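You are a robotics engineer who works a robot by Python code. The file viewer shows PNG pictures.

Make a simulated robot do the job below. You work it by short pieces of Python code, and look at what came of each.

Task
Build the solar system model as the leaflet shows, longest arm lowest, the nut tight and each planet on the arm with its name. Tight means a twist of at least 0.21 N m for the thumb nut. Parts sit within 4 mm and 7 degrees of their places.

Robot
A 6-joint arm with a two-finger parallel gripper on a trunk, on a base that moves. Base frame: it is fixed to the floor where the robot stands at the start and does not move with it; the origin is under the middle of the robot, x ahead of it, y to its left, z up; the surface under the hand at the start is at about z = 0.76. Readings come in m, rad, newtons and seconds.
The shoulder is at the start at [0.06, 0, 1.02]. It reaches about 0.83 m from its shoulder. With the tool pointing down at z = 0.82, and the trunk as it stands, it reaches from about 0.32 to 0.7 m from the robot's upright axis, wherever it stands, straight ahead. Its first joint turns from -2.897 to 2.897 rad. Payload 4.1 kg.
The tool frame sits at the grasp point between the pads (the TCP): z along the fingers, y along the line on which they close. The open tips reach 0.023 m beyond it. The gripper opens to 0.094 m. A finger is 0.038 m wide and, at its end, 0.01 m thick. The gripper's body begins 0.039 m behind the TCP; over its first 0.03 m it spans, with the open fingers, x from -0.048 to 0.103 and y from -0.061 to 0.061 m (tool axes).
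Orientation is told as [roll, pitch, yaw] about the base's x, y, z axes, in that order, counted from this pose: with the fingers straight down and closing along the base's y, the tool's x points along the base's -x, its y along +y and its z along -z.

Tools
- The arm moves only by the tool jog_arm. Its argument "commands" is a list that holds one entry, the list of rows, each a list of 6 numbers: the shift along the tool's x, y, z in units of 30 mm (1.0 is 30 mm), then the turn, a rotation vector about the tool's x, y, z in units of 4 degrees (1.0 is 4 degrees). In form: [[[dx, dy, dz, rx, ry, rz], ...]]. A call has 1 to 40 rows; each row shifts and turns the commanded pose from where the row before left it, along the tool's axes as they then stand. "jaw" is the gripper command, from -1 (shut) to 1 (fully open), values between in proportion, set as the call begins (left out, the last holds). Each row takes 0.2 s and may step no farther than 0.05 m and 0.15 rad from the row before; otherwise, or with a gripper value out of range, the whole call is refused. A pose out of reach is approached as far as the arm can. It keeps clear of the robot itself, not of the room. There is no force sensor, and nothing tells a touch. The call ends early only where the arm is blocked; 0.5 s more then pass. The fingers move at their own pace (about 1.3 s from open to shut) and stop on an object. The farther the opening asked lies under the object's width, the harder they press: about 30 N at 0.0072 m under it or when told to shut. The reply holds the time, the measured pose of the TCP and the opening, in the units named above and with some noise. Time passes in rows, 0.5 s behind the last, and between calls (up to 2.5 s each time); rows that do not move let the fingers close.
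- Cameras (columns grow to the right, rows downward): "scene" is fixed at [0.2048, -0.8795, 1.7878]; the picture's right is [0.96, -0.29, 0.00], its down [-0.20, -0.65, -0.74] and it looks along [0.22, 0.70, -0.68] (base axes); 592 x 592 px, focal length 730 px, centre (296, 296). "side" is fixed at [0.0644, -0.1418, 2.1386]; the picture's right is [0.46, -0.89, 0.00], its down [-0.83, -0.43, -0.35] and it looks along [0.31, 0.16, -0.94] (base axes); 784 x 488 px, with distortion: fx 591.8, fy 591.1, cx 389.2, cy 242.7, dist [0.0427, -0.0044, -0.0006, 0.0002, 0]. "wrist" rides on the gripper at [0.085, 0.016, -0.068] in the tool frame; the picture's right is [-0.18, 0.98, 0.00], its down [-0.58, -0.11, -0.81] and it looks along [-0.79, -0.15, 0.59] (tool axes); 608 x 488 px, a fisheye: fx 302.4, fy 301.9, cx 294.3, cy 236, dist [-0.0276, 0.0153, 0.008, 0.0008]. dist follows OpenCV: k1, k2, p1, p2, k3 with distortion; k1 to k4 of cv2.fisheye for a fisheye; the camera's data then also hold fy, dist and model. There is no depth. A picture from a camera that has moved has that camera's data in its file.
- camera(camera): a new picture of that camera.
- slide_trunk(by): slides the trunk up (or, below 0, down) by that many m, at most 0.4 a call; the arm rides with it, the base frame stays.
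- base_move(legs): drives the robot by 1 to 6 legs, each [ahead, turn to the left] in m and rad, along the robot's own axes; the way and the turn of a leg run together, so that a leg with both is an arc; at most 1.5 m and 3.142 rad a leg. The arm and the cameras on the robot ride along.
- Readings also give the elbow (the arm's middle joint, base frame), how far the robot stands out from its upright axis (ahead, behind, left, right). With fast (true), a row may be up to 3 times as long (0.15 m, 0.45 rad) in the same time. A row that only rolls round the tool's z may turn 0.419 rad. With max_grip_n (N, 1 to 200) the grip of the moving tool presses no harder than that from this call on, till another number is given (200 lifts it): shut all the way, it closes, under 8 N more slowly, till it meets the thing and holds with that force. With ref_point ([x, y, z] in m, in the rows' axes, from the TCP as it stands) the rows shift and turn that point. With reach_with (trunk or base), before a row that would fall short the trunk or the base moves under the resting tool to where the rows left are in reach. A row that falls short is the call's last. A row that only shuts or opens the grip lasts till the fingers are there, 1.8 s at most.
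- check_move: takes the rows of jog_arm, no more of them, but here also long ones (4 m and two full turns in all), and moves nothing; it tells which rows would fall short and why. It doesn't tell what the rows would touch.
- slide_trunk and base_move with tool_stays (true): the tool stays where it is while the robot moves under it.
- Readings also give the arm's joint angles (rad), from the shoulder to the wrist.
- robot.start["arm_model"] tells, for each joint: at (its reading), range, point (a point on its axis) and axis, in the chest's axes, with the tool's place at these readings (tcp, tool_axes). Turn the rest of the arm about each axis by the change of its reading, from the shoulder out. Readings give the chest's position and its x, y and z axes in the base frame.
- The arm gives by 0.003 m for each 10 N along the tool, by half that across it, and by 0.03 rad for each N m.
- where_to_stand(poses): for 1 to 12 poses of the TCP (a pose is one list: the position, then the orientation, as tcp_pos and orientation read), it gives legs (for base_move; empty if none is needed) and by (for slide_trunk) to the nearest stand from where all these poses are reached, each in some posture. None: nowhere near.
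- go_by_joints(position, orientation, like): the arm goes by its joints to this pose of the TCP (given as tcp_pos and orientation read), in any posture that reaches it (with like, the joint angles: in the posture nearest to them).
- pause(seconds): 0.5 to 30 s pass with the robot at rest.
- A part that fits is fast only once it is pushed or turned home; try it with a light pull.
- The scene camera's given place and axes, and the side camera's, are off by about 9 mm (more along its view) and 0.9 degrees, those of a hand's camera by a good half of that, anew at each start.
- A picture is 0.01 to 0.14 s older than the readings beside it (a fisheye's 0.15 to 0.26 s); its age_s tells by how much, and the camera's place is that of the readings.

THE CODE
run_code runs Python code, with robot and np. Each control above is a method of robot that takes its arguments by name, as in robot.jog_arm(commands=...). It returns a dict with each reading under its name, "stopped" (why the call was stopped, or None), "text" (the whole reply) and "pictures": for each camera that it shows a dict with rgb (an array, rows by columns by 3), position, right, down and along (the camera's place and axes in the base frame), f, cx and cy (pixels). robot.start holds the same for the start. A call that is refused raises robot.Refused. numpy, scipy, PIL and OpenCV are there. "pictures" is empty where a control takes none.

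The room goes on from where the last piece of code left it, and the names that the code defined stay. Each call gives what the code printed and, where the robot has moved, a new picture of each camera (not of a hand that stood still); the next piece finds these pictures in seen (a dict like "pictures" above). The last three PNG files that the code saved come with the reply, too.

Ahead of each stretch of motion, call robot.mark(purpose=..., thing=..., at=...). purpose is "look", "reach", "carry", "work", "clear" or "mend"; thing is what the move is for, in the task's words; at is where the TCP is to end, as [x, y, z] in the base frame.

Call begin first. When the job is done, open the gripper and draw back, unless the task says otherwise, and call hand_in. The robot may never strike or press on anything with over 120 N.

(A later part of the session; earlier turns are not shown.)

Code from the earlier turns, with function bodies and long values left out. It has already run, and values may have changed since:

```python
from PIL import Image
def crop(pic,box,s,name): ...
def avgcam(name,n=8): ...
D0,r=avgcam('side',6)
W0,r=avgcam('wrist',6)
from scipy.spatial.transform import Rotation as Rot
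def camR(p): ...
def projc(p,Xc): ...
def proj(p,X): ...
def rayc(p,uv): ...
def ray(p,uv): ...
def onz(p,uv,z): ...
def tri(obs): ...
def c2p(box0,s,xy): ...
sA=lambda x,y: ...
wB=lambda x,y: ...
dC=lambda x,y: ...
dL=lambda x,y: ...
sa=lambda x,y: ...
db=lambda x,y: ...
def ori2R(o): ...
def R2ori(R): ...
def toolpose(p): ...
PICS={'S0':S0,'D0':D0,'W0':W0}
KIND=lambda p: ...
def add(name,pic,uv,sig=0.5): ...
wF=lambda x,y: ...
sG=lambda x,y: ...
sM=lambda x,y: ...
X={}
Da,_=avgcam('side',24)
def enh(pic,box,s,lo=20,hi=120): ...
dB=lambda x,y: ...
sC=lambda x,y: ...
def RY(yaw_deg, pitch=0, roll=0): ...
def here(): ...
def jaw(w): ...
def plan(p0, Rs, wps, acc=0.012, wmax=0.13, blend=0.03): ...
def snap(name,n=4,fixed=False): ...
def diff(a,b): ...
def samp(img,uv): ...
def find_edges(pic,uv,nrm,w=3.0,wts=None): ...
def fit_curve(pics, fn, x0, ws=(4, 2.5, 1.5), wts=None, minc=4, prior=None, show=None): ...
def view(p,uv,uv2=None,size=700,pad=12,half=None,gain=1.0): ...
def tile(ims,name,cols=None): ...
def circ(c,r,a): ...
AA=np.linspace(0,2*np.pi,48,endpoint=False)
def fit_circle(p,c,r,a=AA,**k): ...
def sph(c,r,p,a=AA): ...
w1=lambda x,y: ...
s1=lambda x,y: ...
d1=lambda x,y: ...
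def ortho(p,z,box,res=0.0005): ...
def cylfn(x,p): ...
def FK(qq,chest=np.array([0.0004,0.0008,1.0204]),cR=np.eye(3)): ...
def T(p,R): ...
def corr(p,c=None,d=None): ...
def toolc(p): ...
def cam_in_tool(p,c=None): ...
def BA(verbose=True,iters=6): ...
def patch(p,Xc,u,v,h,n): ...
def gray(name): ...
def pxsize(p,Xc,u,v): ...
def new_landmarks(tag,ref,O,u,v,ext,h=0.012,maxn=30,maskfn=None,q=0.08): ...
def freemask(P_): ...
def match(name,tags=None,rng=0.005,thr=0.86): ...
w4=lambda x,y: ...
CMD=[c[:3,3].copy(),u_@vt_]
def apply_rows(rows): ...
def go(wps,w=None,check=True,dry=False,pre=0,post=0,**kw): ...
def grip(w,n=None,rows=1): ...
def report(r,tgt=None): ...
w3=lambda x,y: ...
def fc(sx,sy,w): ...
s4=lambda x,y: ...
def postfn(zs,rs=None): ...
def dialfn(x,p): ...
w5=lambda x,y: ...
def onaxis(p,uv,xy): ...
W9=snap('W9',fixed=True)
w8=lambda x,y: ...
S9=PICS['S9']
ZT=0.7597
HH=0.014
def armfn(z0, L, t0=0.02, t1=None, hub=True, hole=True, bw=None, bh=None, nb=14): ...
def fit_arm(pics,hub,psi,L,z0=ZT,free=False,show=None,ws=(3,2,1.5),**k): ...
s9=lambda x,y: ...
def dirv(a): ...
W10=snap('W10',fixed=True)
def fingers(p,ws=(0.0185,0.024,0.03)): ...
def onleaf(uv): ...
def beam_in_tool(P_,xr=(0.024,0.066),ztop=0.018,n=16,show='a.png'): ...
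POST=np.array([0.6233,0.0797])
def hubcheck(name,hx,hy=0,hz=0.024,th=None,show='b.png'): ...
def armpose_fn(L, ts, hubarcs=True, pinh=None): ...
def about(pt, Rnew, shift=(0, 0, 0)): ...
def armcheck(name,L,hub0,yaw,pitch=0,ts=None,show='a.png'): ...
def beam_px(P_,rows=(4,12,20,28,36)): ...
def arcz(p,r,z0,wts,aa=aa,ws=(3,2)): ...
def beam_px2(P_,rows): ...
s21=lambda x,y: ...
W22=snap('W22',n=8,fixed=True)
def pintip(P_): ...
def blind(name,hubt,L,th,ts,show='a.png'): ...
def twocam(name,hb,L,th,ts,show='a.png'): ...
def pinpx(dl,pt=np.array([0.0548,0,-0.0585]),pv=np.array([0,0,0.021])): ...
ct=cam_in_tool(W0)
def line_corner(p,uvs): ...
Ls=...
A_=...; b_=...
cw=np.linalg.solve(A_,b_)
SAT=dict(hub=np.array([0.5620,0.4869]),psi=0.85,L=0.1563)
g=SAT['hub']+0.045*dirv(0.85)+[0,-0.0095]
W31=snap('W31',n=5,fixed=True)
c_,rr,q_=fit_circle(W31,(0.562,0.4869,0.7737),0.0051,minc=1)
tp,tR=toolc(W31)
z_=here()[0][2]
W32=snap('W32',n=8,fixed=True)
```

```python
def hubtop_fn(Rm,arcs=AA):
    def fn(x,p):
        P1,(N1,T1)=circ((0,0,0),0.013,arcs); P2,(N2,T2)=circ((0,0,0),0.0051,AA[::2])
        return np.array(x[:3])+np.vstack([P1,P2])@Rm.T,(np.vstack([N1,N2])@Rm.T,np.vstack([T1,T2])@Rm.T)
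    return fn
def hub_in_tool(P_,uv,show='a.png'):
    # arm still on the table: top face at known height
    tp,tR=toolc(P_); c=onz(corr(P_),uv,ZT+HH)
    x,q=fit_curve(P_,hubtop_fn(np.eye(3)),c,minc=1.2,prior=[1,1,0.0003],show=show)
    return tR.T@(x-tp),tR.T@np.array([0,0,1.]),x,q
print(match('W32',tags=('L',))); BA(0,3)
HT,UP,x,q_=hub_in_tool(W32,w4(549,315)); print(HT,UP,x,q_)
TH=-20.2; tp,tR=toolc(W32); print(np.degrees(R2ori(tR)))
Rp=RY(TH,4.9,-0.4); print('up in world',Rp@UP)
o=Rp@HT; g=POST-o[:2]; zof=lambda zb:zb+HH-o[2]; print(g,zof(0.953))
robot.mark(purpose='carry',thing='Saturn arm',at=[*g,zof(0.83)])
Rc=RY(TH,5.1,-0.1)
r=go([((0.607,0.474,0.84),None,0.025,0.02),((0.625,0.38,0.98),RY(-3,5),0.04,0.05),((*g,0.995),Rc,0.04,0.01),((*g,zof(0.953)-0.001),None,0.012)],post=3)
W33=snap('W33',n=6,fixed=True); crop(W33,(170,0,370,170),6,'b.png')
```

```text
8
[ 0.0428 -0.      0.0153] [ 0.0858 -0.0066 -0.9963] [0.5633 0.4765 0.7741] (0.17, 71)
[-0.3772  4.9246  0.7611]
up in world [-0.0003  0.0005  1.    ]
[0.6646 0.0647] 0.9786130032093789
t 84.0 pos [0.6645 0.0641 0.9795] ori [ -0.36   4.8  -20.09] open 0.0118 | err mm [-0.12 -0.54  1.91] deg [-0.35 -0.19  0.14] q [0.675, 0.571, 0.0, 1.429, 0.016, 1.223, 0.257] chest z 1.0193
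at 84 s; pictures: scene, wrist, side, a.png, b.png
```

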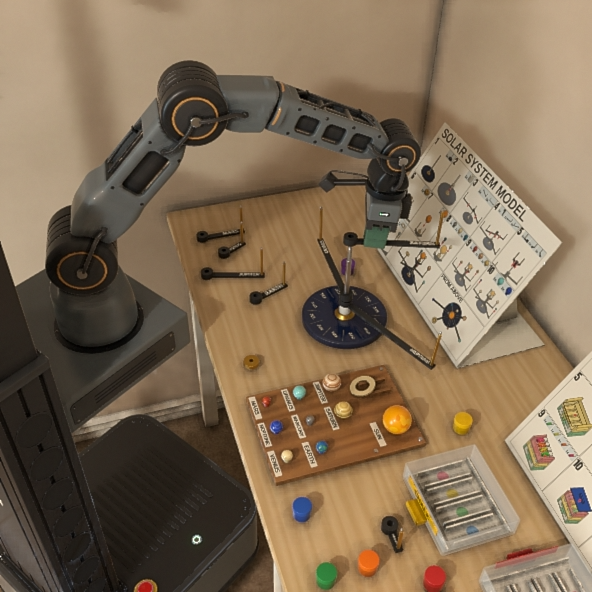

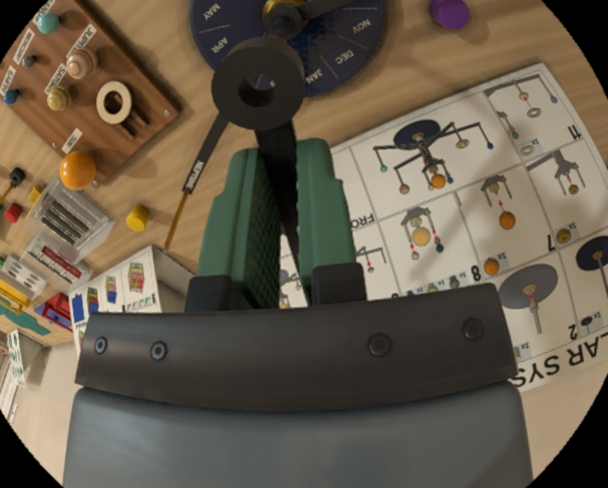

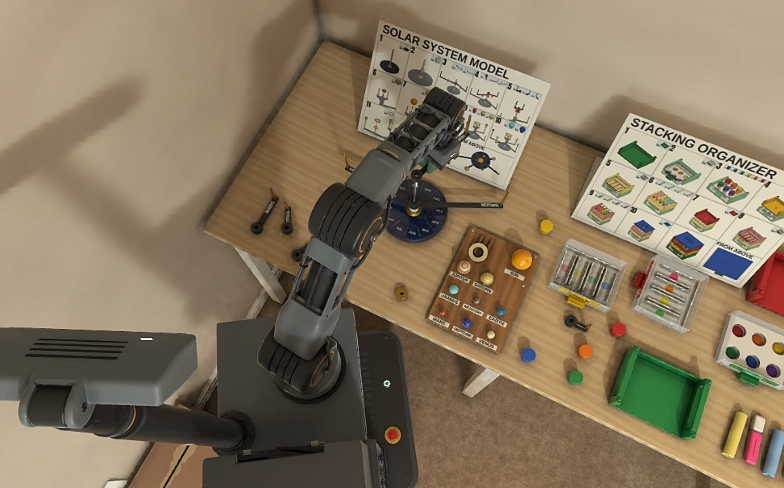

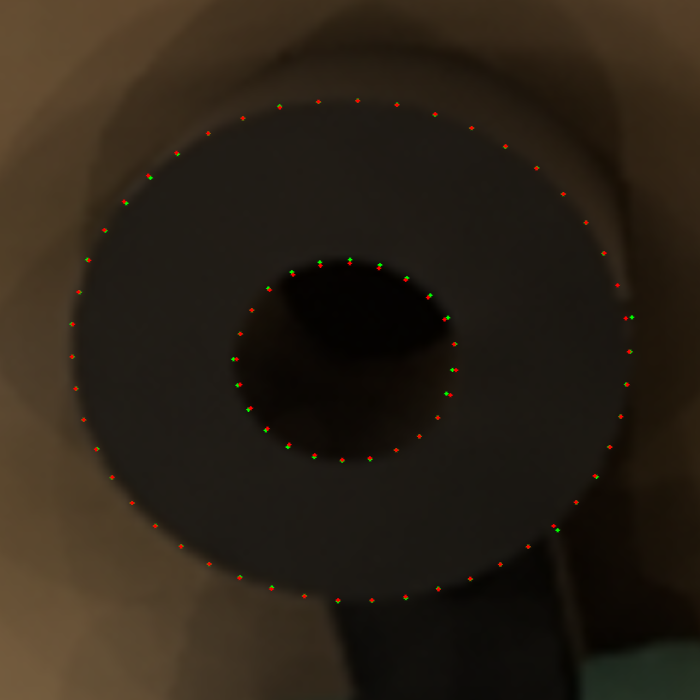

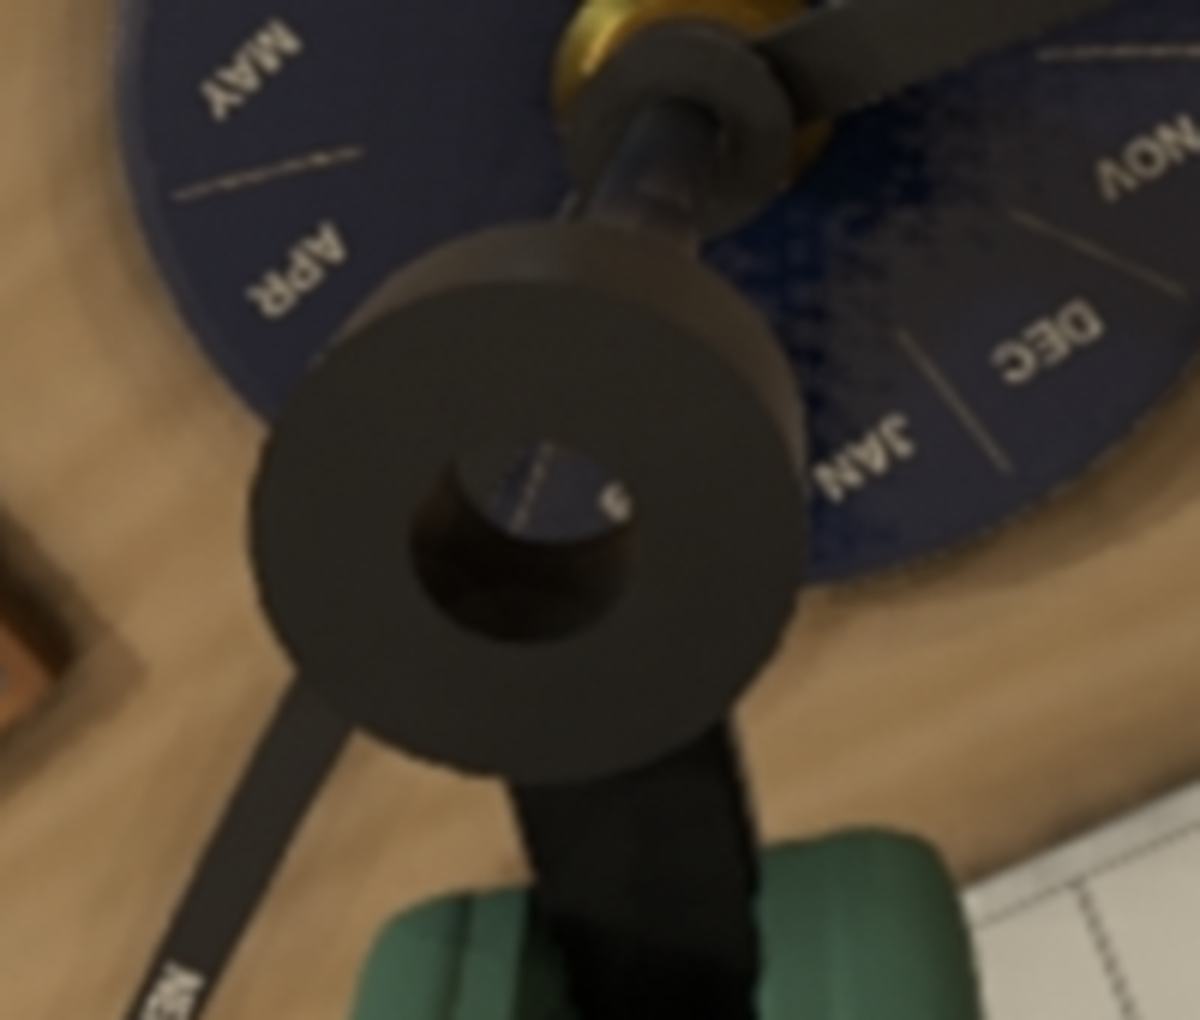

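```python
def where(name,HT,tags=('L','B','D'),n=4,fixed=False):
    P_=PICS[name] if name in PICS else snap(name,n=n,fixed=fixed)
    m=match(name,tags=tags); BA(0,3); tp,tR=toolc(P_); h=tp+tR@HT
    print(m,'tool',tp,np.round(np.degrees(R2ori(tR)),2),'pt',h,'off post mm',np.round((h[:2]-POST)*1000,2)); return P_,h
_,h=where('W33',HT)
g2=CMD[0][:2]-0.7*(h[:2]-POST)
r=go([((*g2,CMD[0][2]-0.003),None,0.006,0.001),((*g2,zof(0.920)-0.0015),None,0.008)],post=3)
W34,h=where('W34',HT,n=8,fixed=True)
tipw=np.array([*POST,0.9475]); Image.fromarray(view(W34,proj(corr(W34),np.vstack([circ(tipw,0.0013,AA[::4])[0],circ((*POST,h[2]),0.0037,AA[::4])[0]])),half=40,size=1000,gain=1.8)).save('a.png')
```

```text
25 tool [0.6642 0.0646 0.9802] [ -0.31   4.79 -20.05] pt [0.6229 0.0795 0.9685] off post mm [-0.39 -0.21]
t 85.7 pos [0.6638 0.0655 0.9478] ori [ -0.35   4.78 -20.01] open 0.0118 | err mm [-1.11  0.71  3.65] deg [-0.35 -0.22  0.21] q [0.675, 0.607, 0.0, 1.471, 0.016, 1.143, 0.257] chest z 1.0193
22 tool [0.6635 0.065  0.9468] [ -0.35   4.78 -20.08] pt [0.6222 0.08   0.9351] off post mm [-1.11  0.26]
at 86 s; pictures: scene, wrist, side, a.png
```

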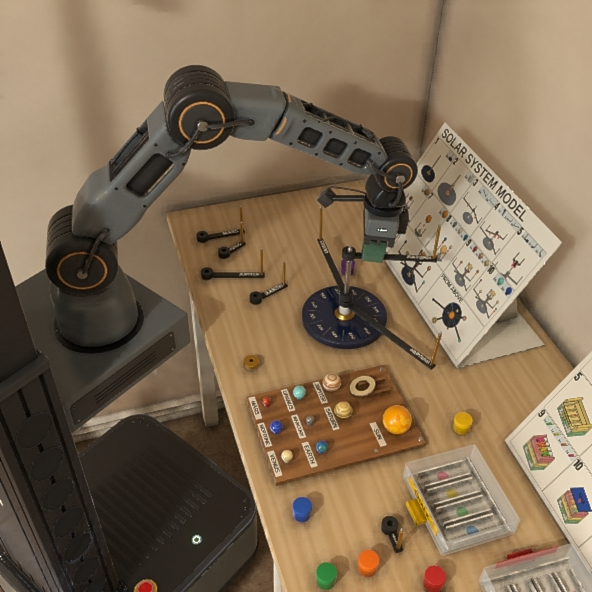

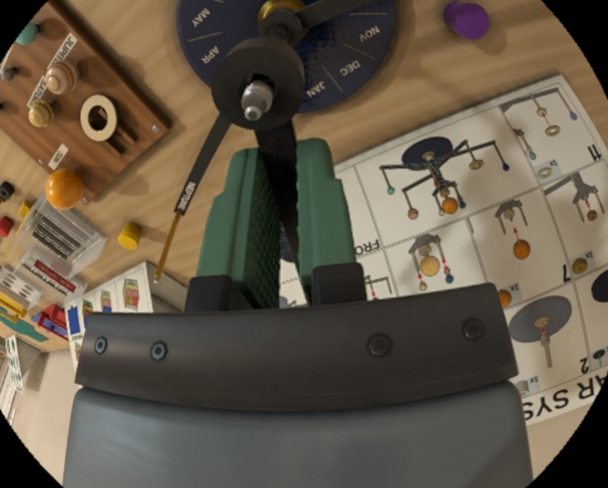

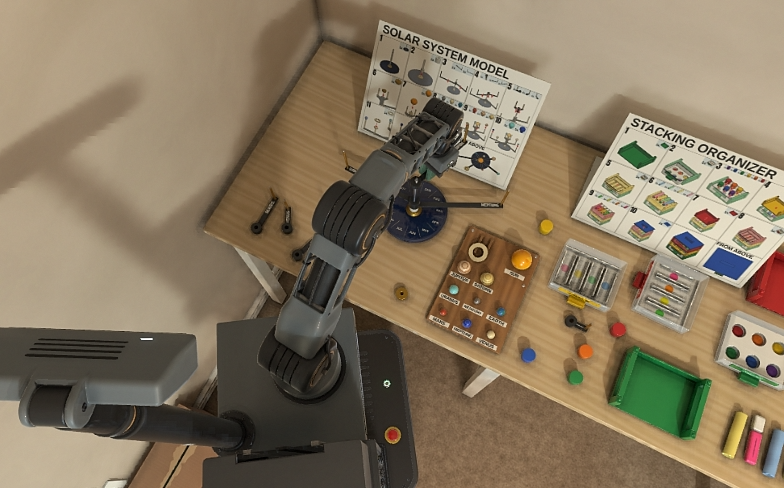

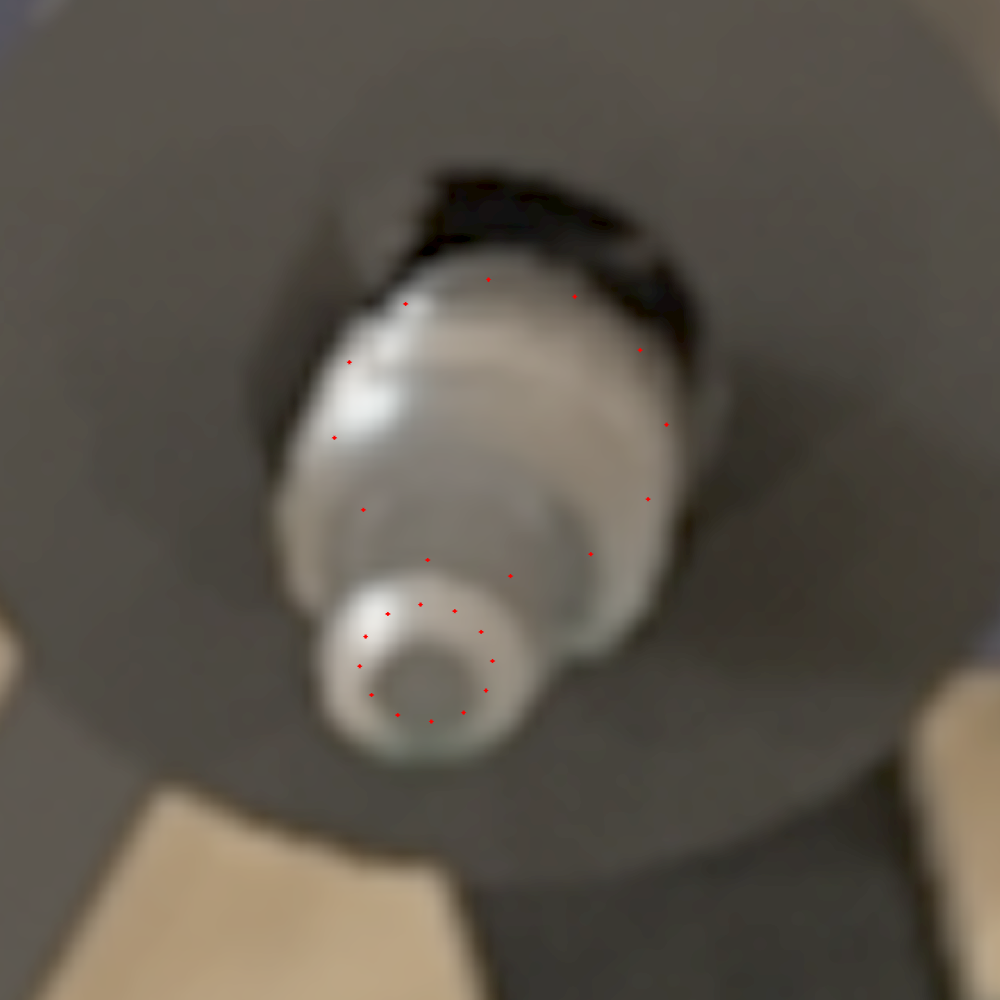

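```python
def v2p(center,half,size,xy): return np.array(center)+(np.array(xy,float)-size/2)*(2*half/size)
uvs=proj(corr(W34),np.vstack([circ(tipw,0.0013,AA[::4])[0],circ((*POST,h[2]),0.0037,AA[::4])[0]])); cen=(uvs.min(0)+uvs.max(0))/2
add('post2top','W34',v2p(cen,40,1000,(420,685)),0.3)
def hubshift(P_,HT,UP,show=None):
    ct=cam_in_tool(P_); Rm=Rot.align_vectors([UP],[[0,0,1.]])[0].as_matrix()
    def fn(x,p):
        P1,(N1,T1)=circ((0,0,0),0.013,AA); return np.array(x[:3])+P1@Rm.T,(N1@Rm.T,T1@Rm.T)
    x,q=fit_curve(ct,fn,HT,minc=1.2,prior=[0.003,0.003,0.003],show=show); return np.round((x-HT)*1000,2),q
print(hubshift(W33,HT,UP),hubshift(W34,HT,UP))
g2=CMD[0][:2]+[0.0011,-0.0003]
r=go([((*g2,CMD[0][2]-0.003),None,0.005,0.001),((*g2,zof(0.900)-0.002),None,0.004)],post=3)
W35,h=where('W35',HT,n=6); print(hubshift(W35,HT,UP,'b.png'))
Image.fromarray(view(W35,proj(corr(W35),circ(tipw,0.0013,AA[::4])[0]),half=40,size=1000,gain=1.8)).save('a.png')
```

```text
(array([-0.  , -0.02,  0.14]), (0.12, 48)) (array([0.05, 0.02, 0.03]), (0.11, 46))
t 87.6 pos [0.6646 0.0656 0.9276] ori [ -0.35   4.73 -20.02] open 0.0118 | err mm [-1.35  1.08  4.01] deg [-0.36 -0.26  0.2 ] q [0.675, 0.639, 0.0, 1.482, 0.016, 1.101, 0.255] chest z 1.0193
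20 tool [0.6648 0.0649 0.9272] [ -0.37   4.71 -20.04] pt [0.6235 0.0798 0.9154] off post mm [0.19 0.11]
(array([ 0.05, -0.03,  0.04]), (0.17, 42))
at 88 s; pictures: scene, wrist, side, b.png, a.png
```

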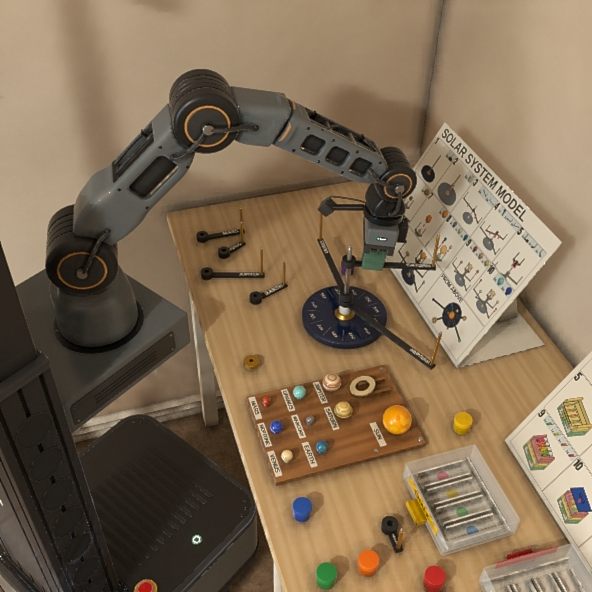

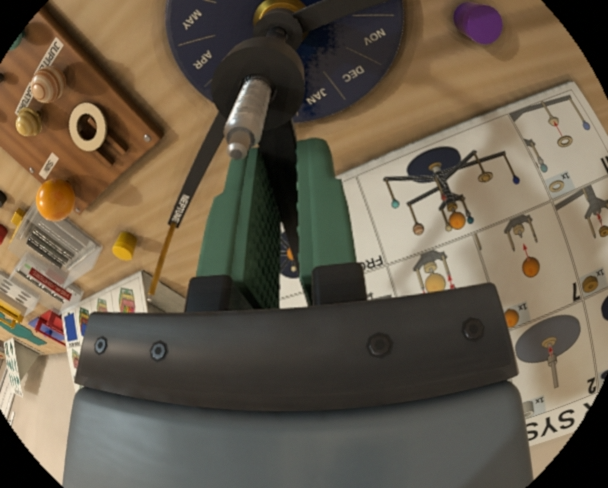

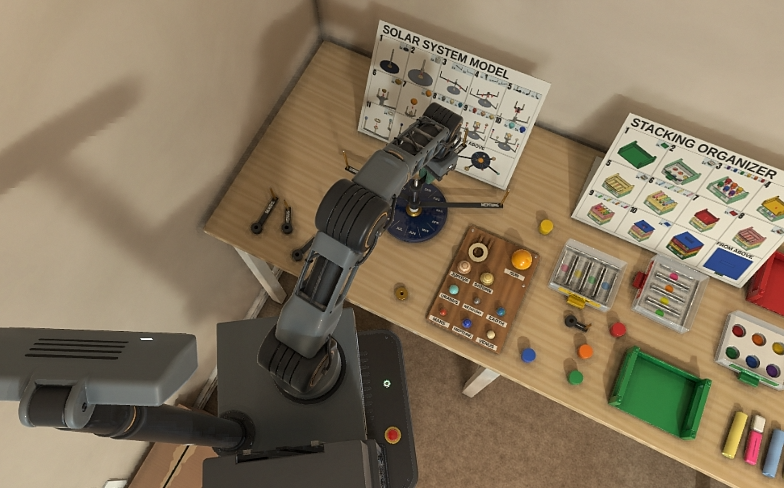

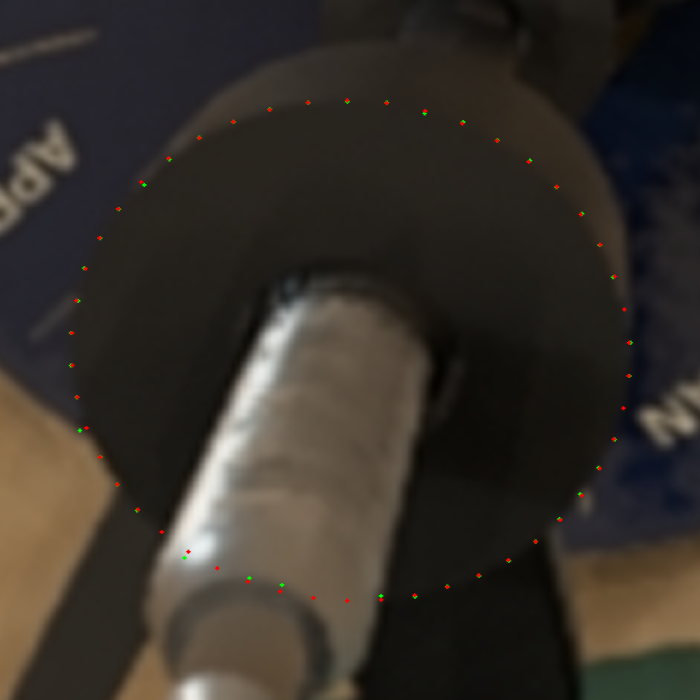

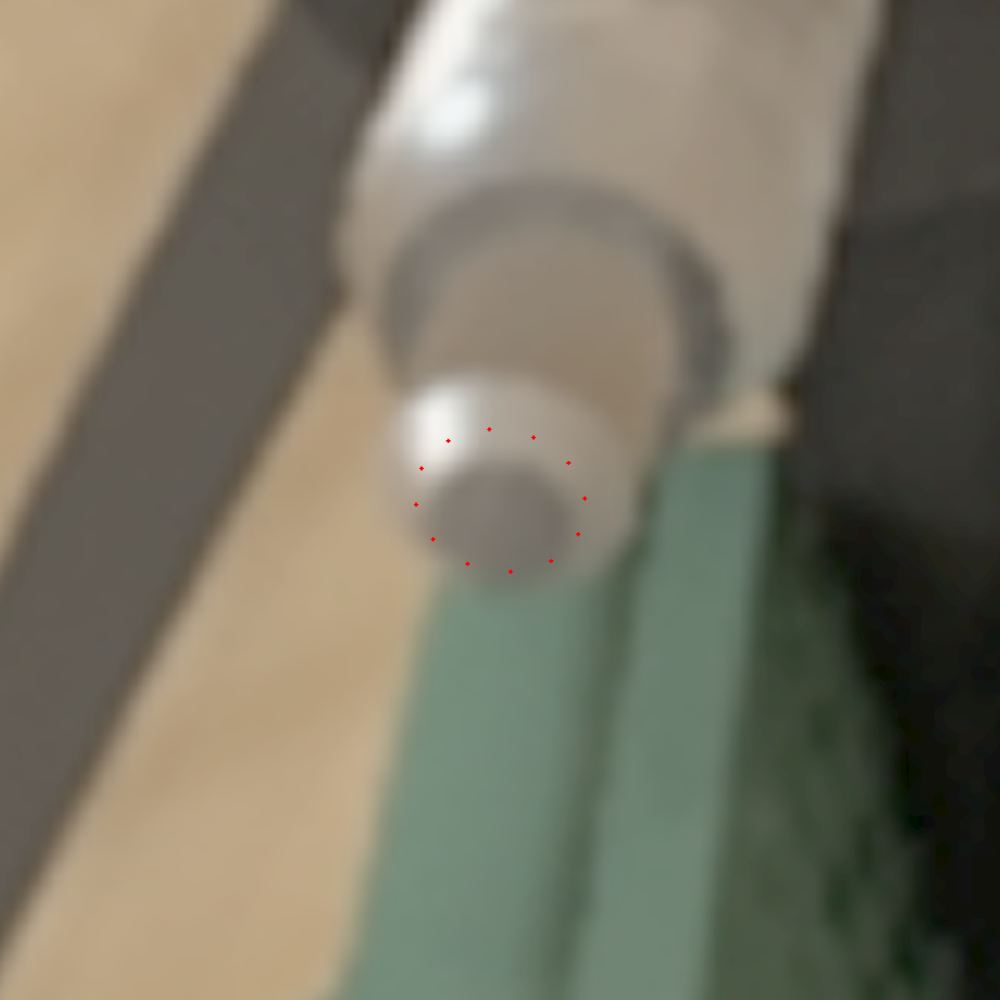

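```python
cen=proj(corr(W35),circ(tipw,0.0013,AA[::4])[0]); cen=(cen.min(0)+cen.max(0))/2
add('post2top','W35',v2p(cen,40,1000,(498,524)),0.3)
r=go([((CMD[0][0]-0.0002,CMD[0][1]-0.0001,zof(0.843)-0.0025),None,0.011)],post=2,acc=0.008)
W36,h=where('W36',HT,n=4,fixed=True); print(hubshift(W36,HT,UP),X['post2top'])
tile([view(PICS['S36'],[(352,252)],half=45),view(W36,[(294,244)],half=250)],'a.png')
```

```text
t 89.5 pos [0.665  0.0645 0.8685] ori [ -0.39   4.73 -20.06] open 0.0118 | err mm [-0.81  0.09  2.41] deg [-0.39 -0.25  0.16] q [0.675, 0.735, 0.0, 1.511, 0.017, 0.977, 0.251] chest z 1.0193
11 tool [0.6653 0.0647 0.8686] [ -0.37   4.71 -20.04] pt [0.624  0.0796 0.8568] off post mm [ 0.68 -0.14]
(array([ 0.08,  0.04, -0.2 ]), (0.21, 42)) [0.6238 0.0791 0.9469]
at 90 s; pictures: scene, wrist, side, a.png
```

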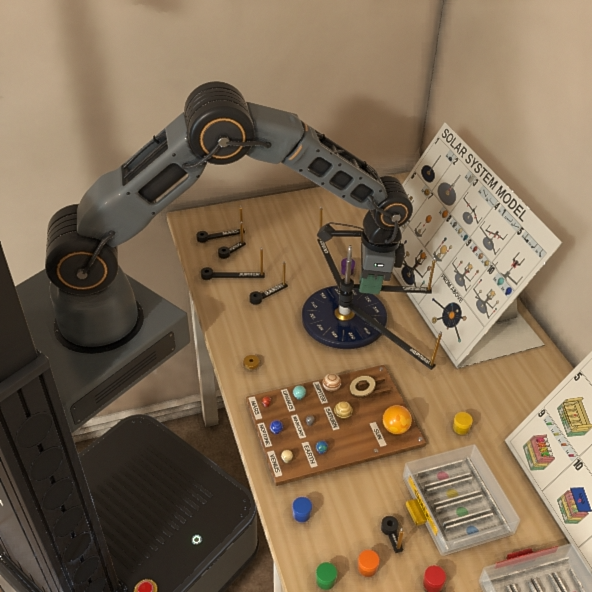

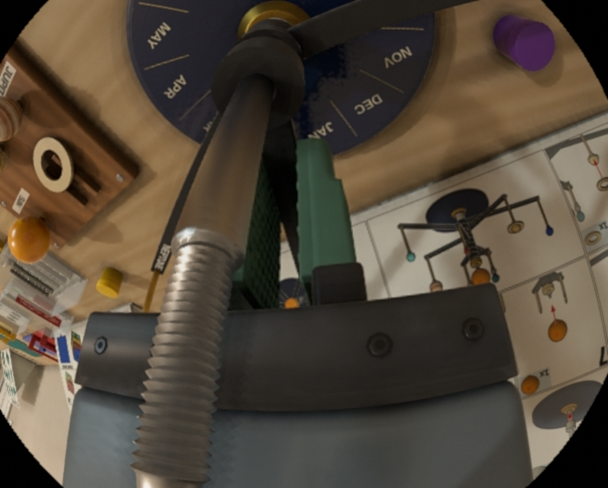

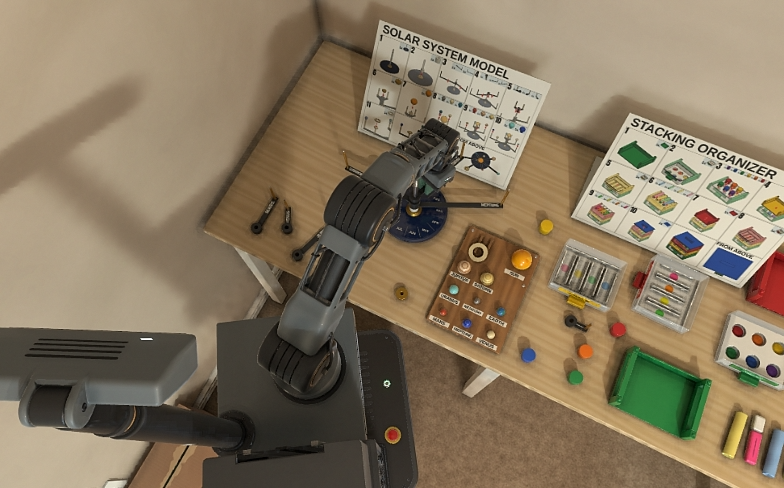

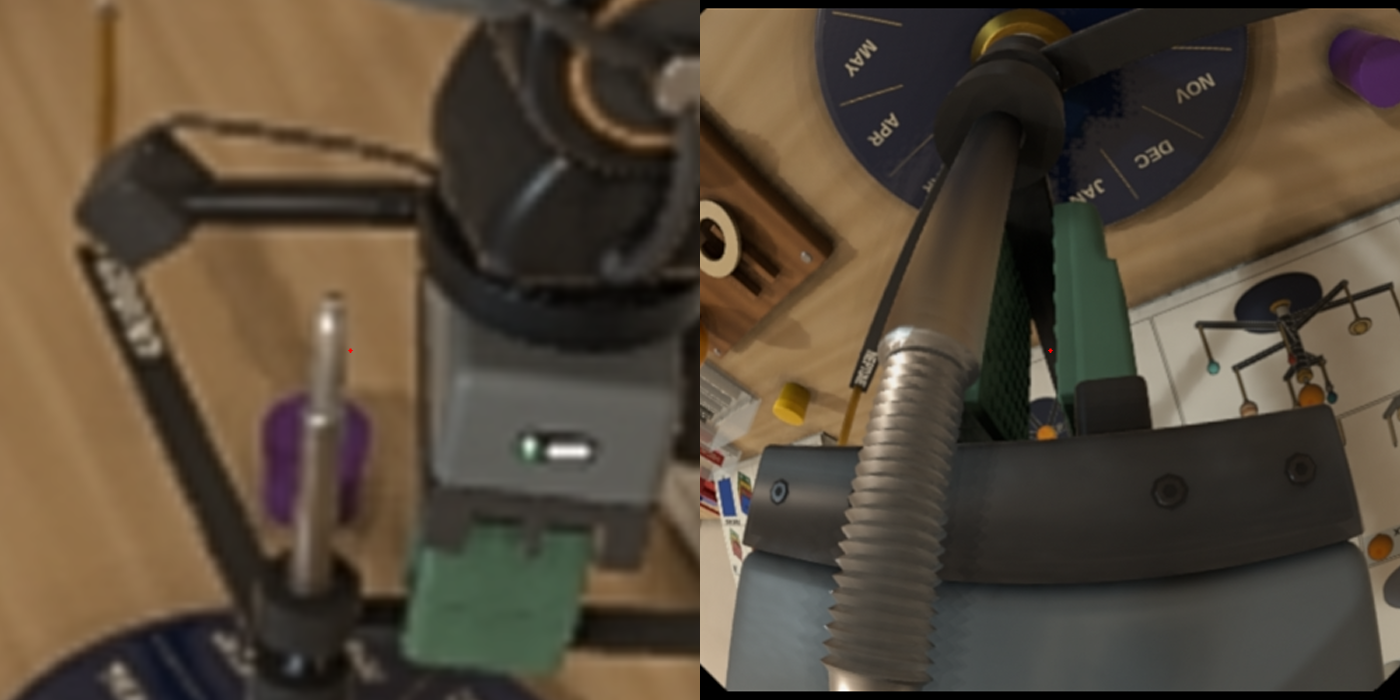

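```python
POST=np.array([0.6236,0.0795])
r=go([(CMD[0]+[-0.0002,0,-0.0125],None,0.005)],post=2)
W37,h=where('W37',HT,n=4,fixed=True); print(hubshift(W37,HT,UP))
tile([view(PICS['S37'],[(347,292)],half=24,gain=1.8),view(PICS['S37'],[(349,245)],half=24)],'a.png')
for k,ps in dict(jup=((0.3874,0.2811),-15.5,0.1168),mars=((0.4045,0.4075),1,0.090),ven=((0.4375,0.339),27,0.054),ear=((0.4682,0.1799),21.5,0.072),merc=((0.535,-0.372),-93,0.037)).items():
    print(k,fit_arm([PICS['S37'],Da],*ps,nb=8,ws=(3,2,1.5)))
```

```text
t 90.6 pos [0.6654 0.0645 0.8563] ori [ -0.45   4.84 -20.03] open 0.0118 | err mm [-0.14  0.11  2.68] deg [-0.42 -0.12  0.21] q [0.675, 0.757, 0.0, 1.515, 0.017, 0.951, 0.251] chest z 1.0193
11 tool [0.6649 0.0646 0.8558] [ -0.41   4.83 -20.05] pt [0.6236 0.0795 0.8442] off post mm [-0.04 -0.02]
(array([ 0.13,  0.01, -0.08]), (0.19, 40))
jup (array([  0.3877,   0.2813, -15.8062]), (0.16, 91))
mars (array([0.4036, 0.4077, 0.4159]), (0.17, 91))
ven (array([ 0.4377,  0.3401, 29.8346]), (0.19, 96))
ear (array([ 0.4678,  0.1799, 21.8817]), (0.2, 89))
merc (array([  0.5355,  -0.3733, -91.1814]), (0.15, 94))
at 91 s; pictures: scene, wrist, side, a.png
```

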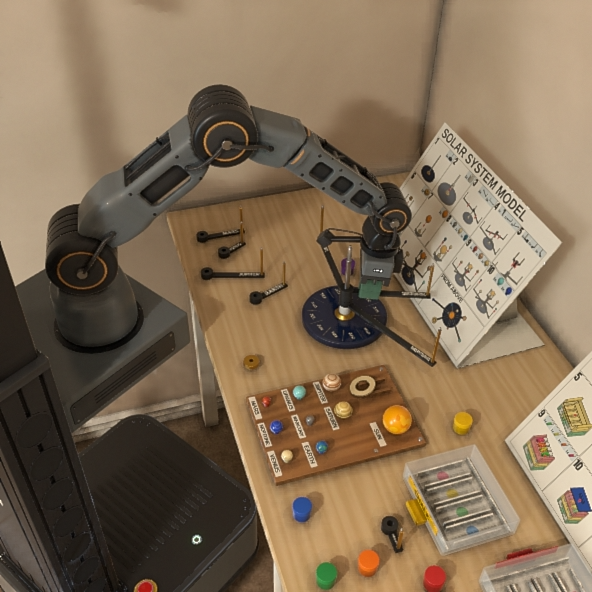

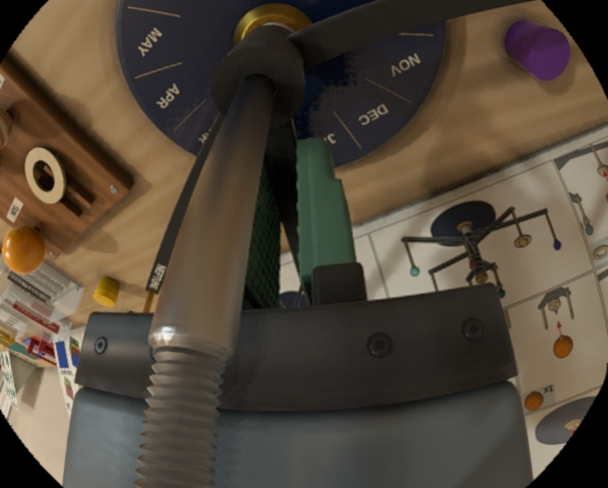

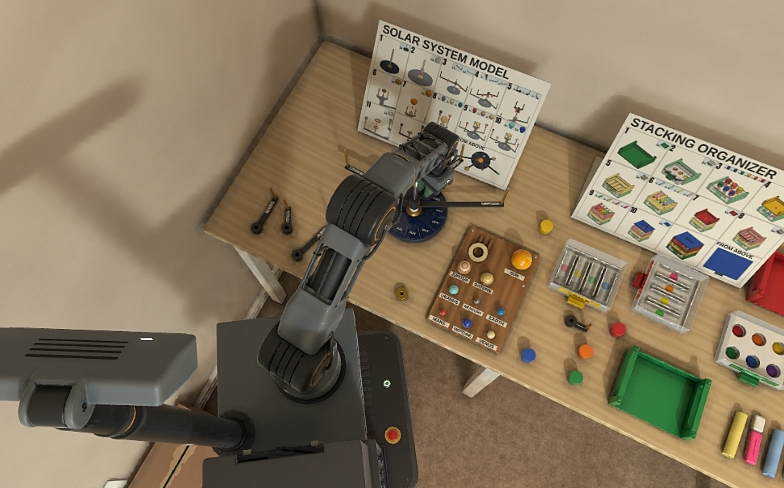

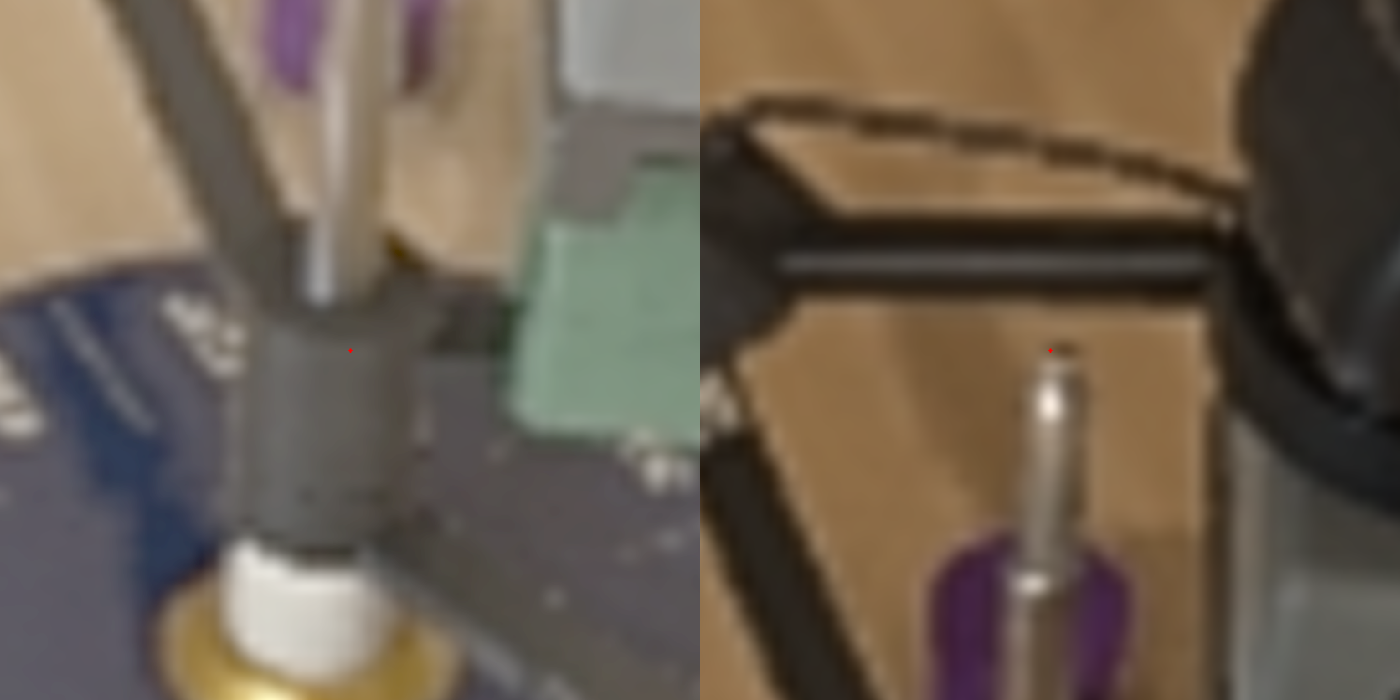

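```python
robot.mark(purpose='clear',thing='Saturn arm',at=[0.666,0.064,0.975])
r=go([((CMD[0][0]+0.001,CMD[0][1],0.975),None,0.03)],w=0.03,pre=3)
JUP=dict(hub=np.array([0.3877,0.2813]),psi=-15.8,L=0.1168)
g=JUP['hub']+0.045*dirv(JUP['psi']); print(g)
robot.mark(purpose='reach',thing='Jupiter arm',at=[*g,0.784])
r=go([((0.64,0.085,0.995),RY(-20,3),0.04,0.02),((0.50,0.21,0.975),RY(-16.5),0.045,0.06),((*g,0.885),RY(-15.8),0.04,0.03),((*g,0.815),None,0.025)],post=2)
W38=snap('W38',n=5,fixed=True); crop(W38,(100,0,500,330),3.5,'a.png')
def pregrip(name,A,d,uv=None):
    P_=PICS[name]; m=match(name,tags=('L','B','D')); BA(0,3); tp,tR=toolc(P_)
    x,q=fit_curve(P_,hubtop_fn(np.eye(3)),[*A['hub'],ZT+HH],minc=1.2,prior=[1,1,0.0003],ws=(5,3,1.5),show='b.png')
    want=x[:2]+d*dirv(A['psi']); print(m,'tool',tp,np.round(np.degrees(R2ori(tR)),2),'hub',x,q,'move mm',np.round((want-tp[:2])*1000,2),'tips over table',round((tp[2]-0.023-(x[2]-HH))*1000,2))
    return want-tp[:2],tp[2]-(x[2]-HH)
dxy,hz=pregrip('W38',JUP,0.045)
```

```text
t 93.4 pos [0.6652 0.0646 0.9779] ori [ -0.42   4.83 -20.04] open 0.0297 | err mm [-1.32  0.22  2.9 ] deg [-0.39 -0.15  0.19] q [0.675, 0.578, 0.0, 1.422, 0.016, 1.222, 0.257] chest z 1.0193
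[0.431 0.269]
t 96.9 pos [0.4294 0.2689 0.8167] ori [ -0.32  -0.44 -15.97] open 0.0297 | err mm [-1.59 -0.13  1.74] deg [-0.43 -0.33 -0.17] q [0.038, 0.405, 0.0, 2.358, -0.024, 0.379, 0.852] chest z 1.0193
0 tool [0.4294 0.2689 0.8167] [ -0.32  -0.44 -15.97] hub [0.3887 0.281  0.7737] (0.12, 69) move mm [ 2.57 -0.22] tips over table 34.06
at 97 s; pictures: scene, wrist, side, a.png, b.png
```

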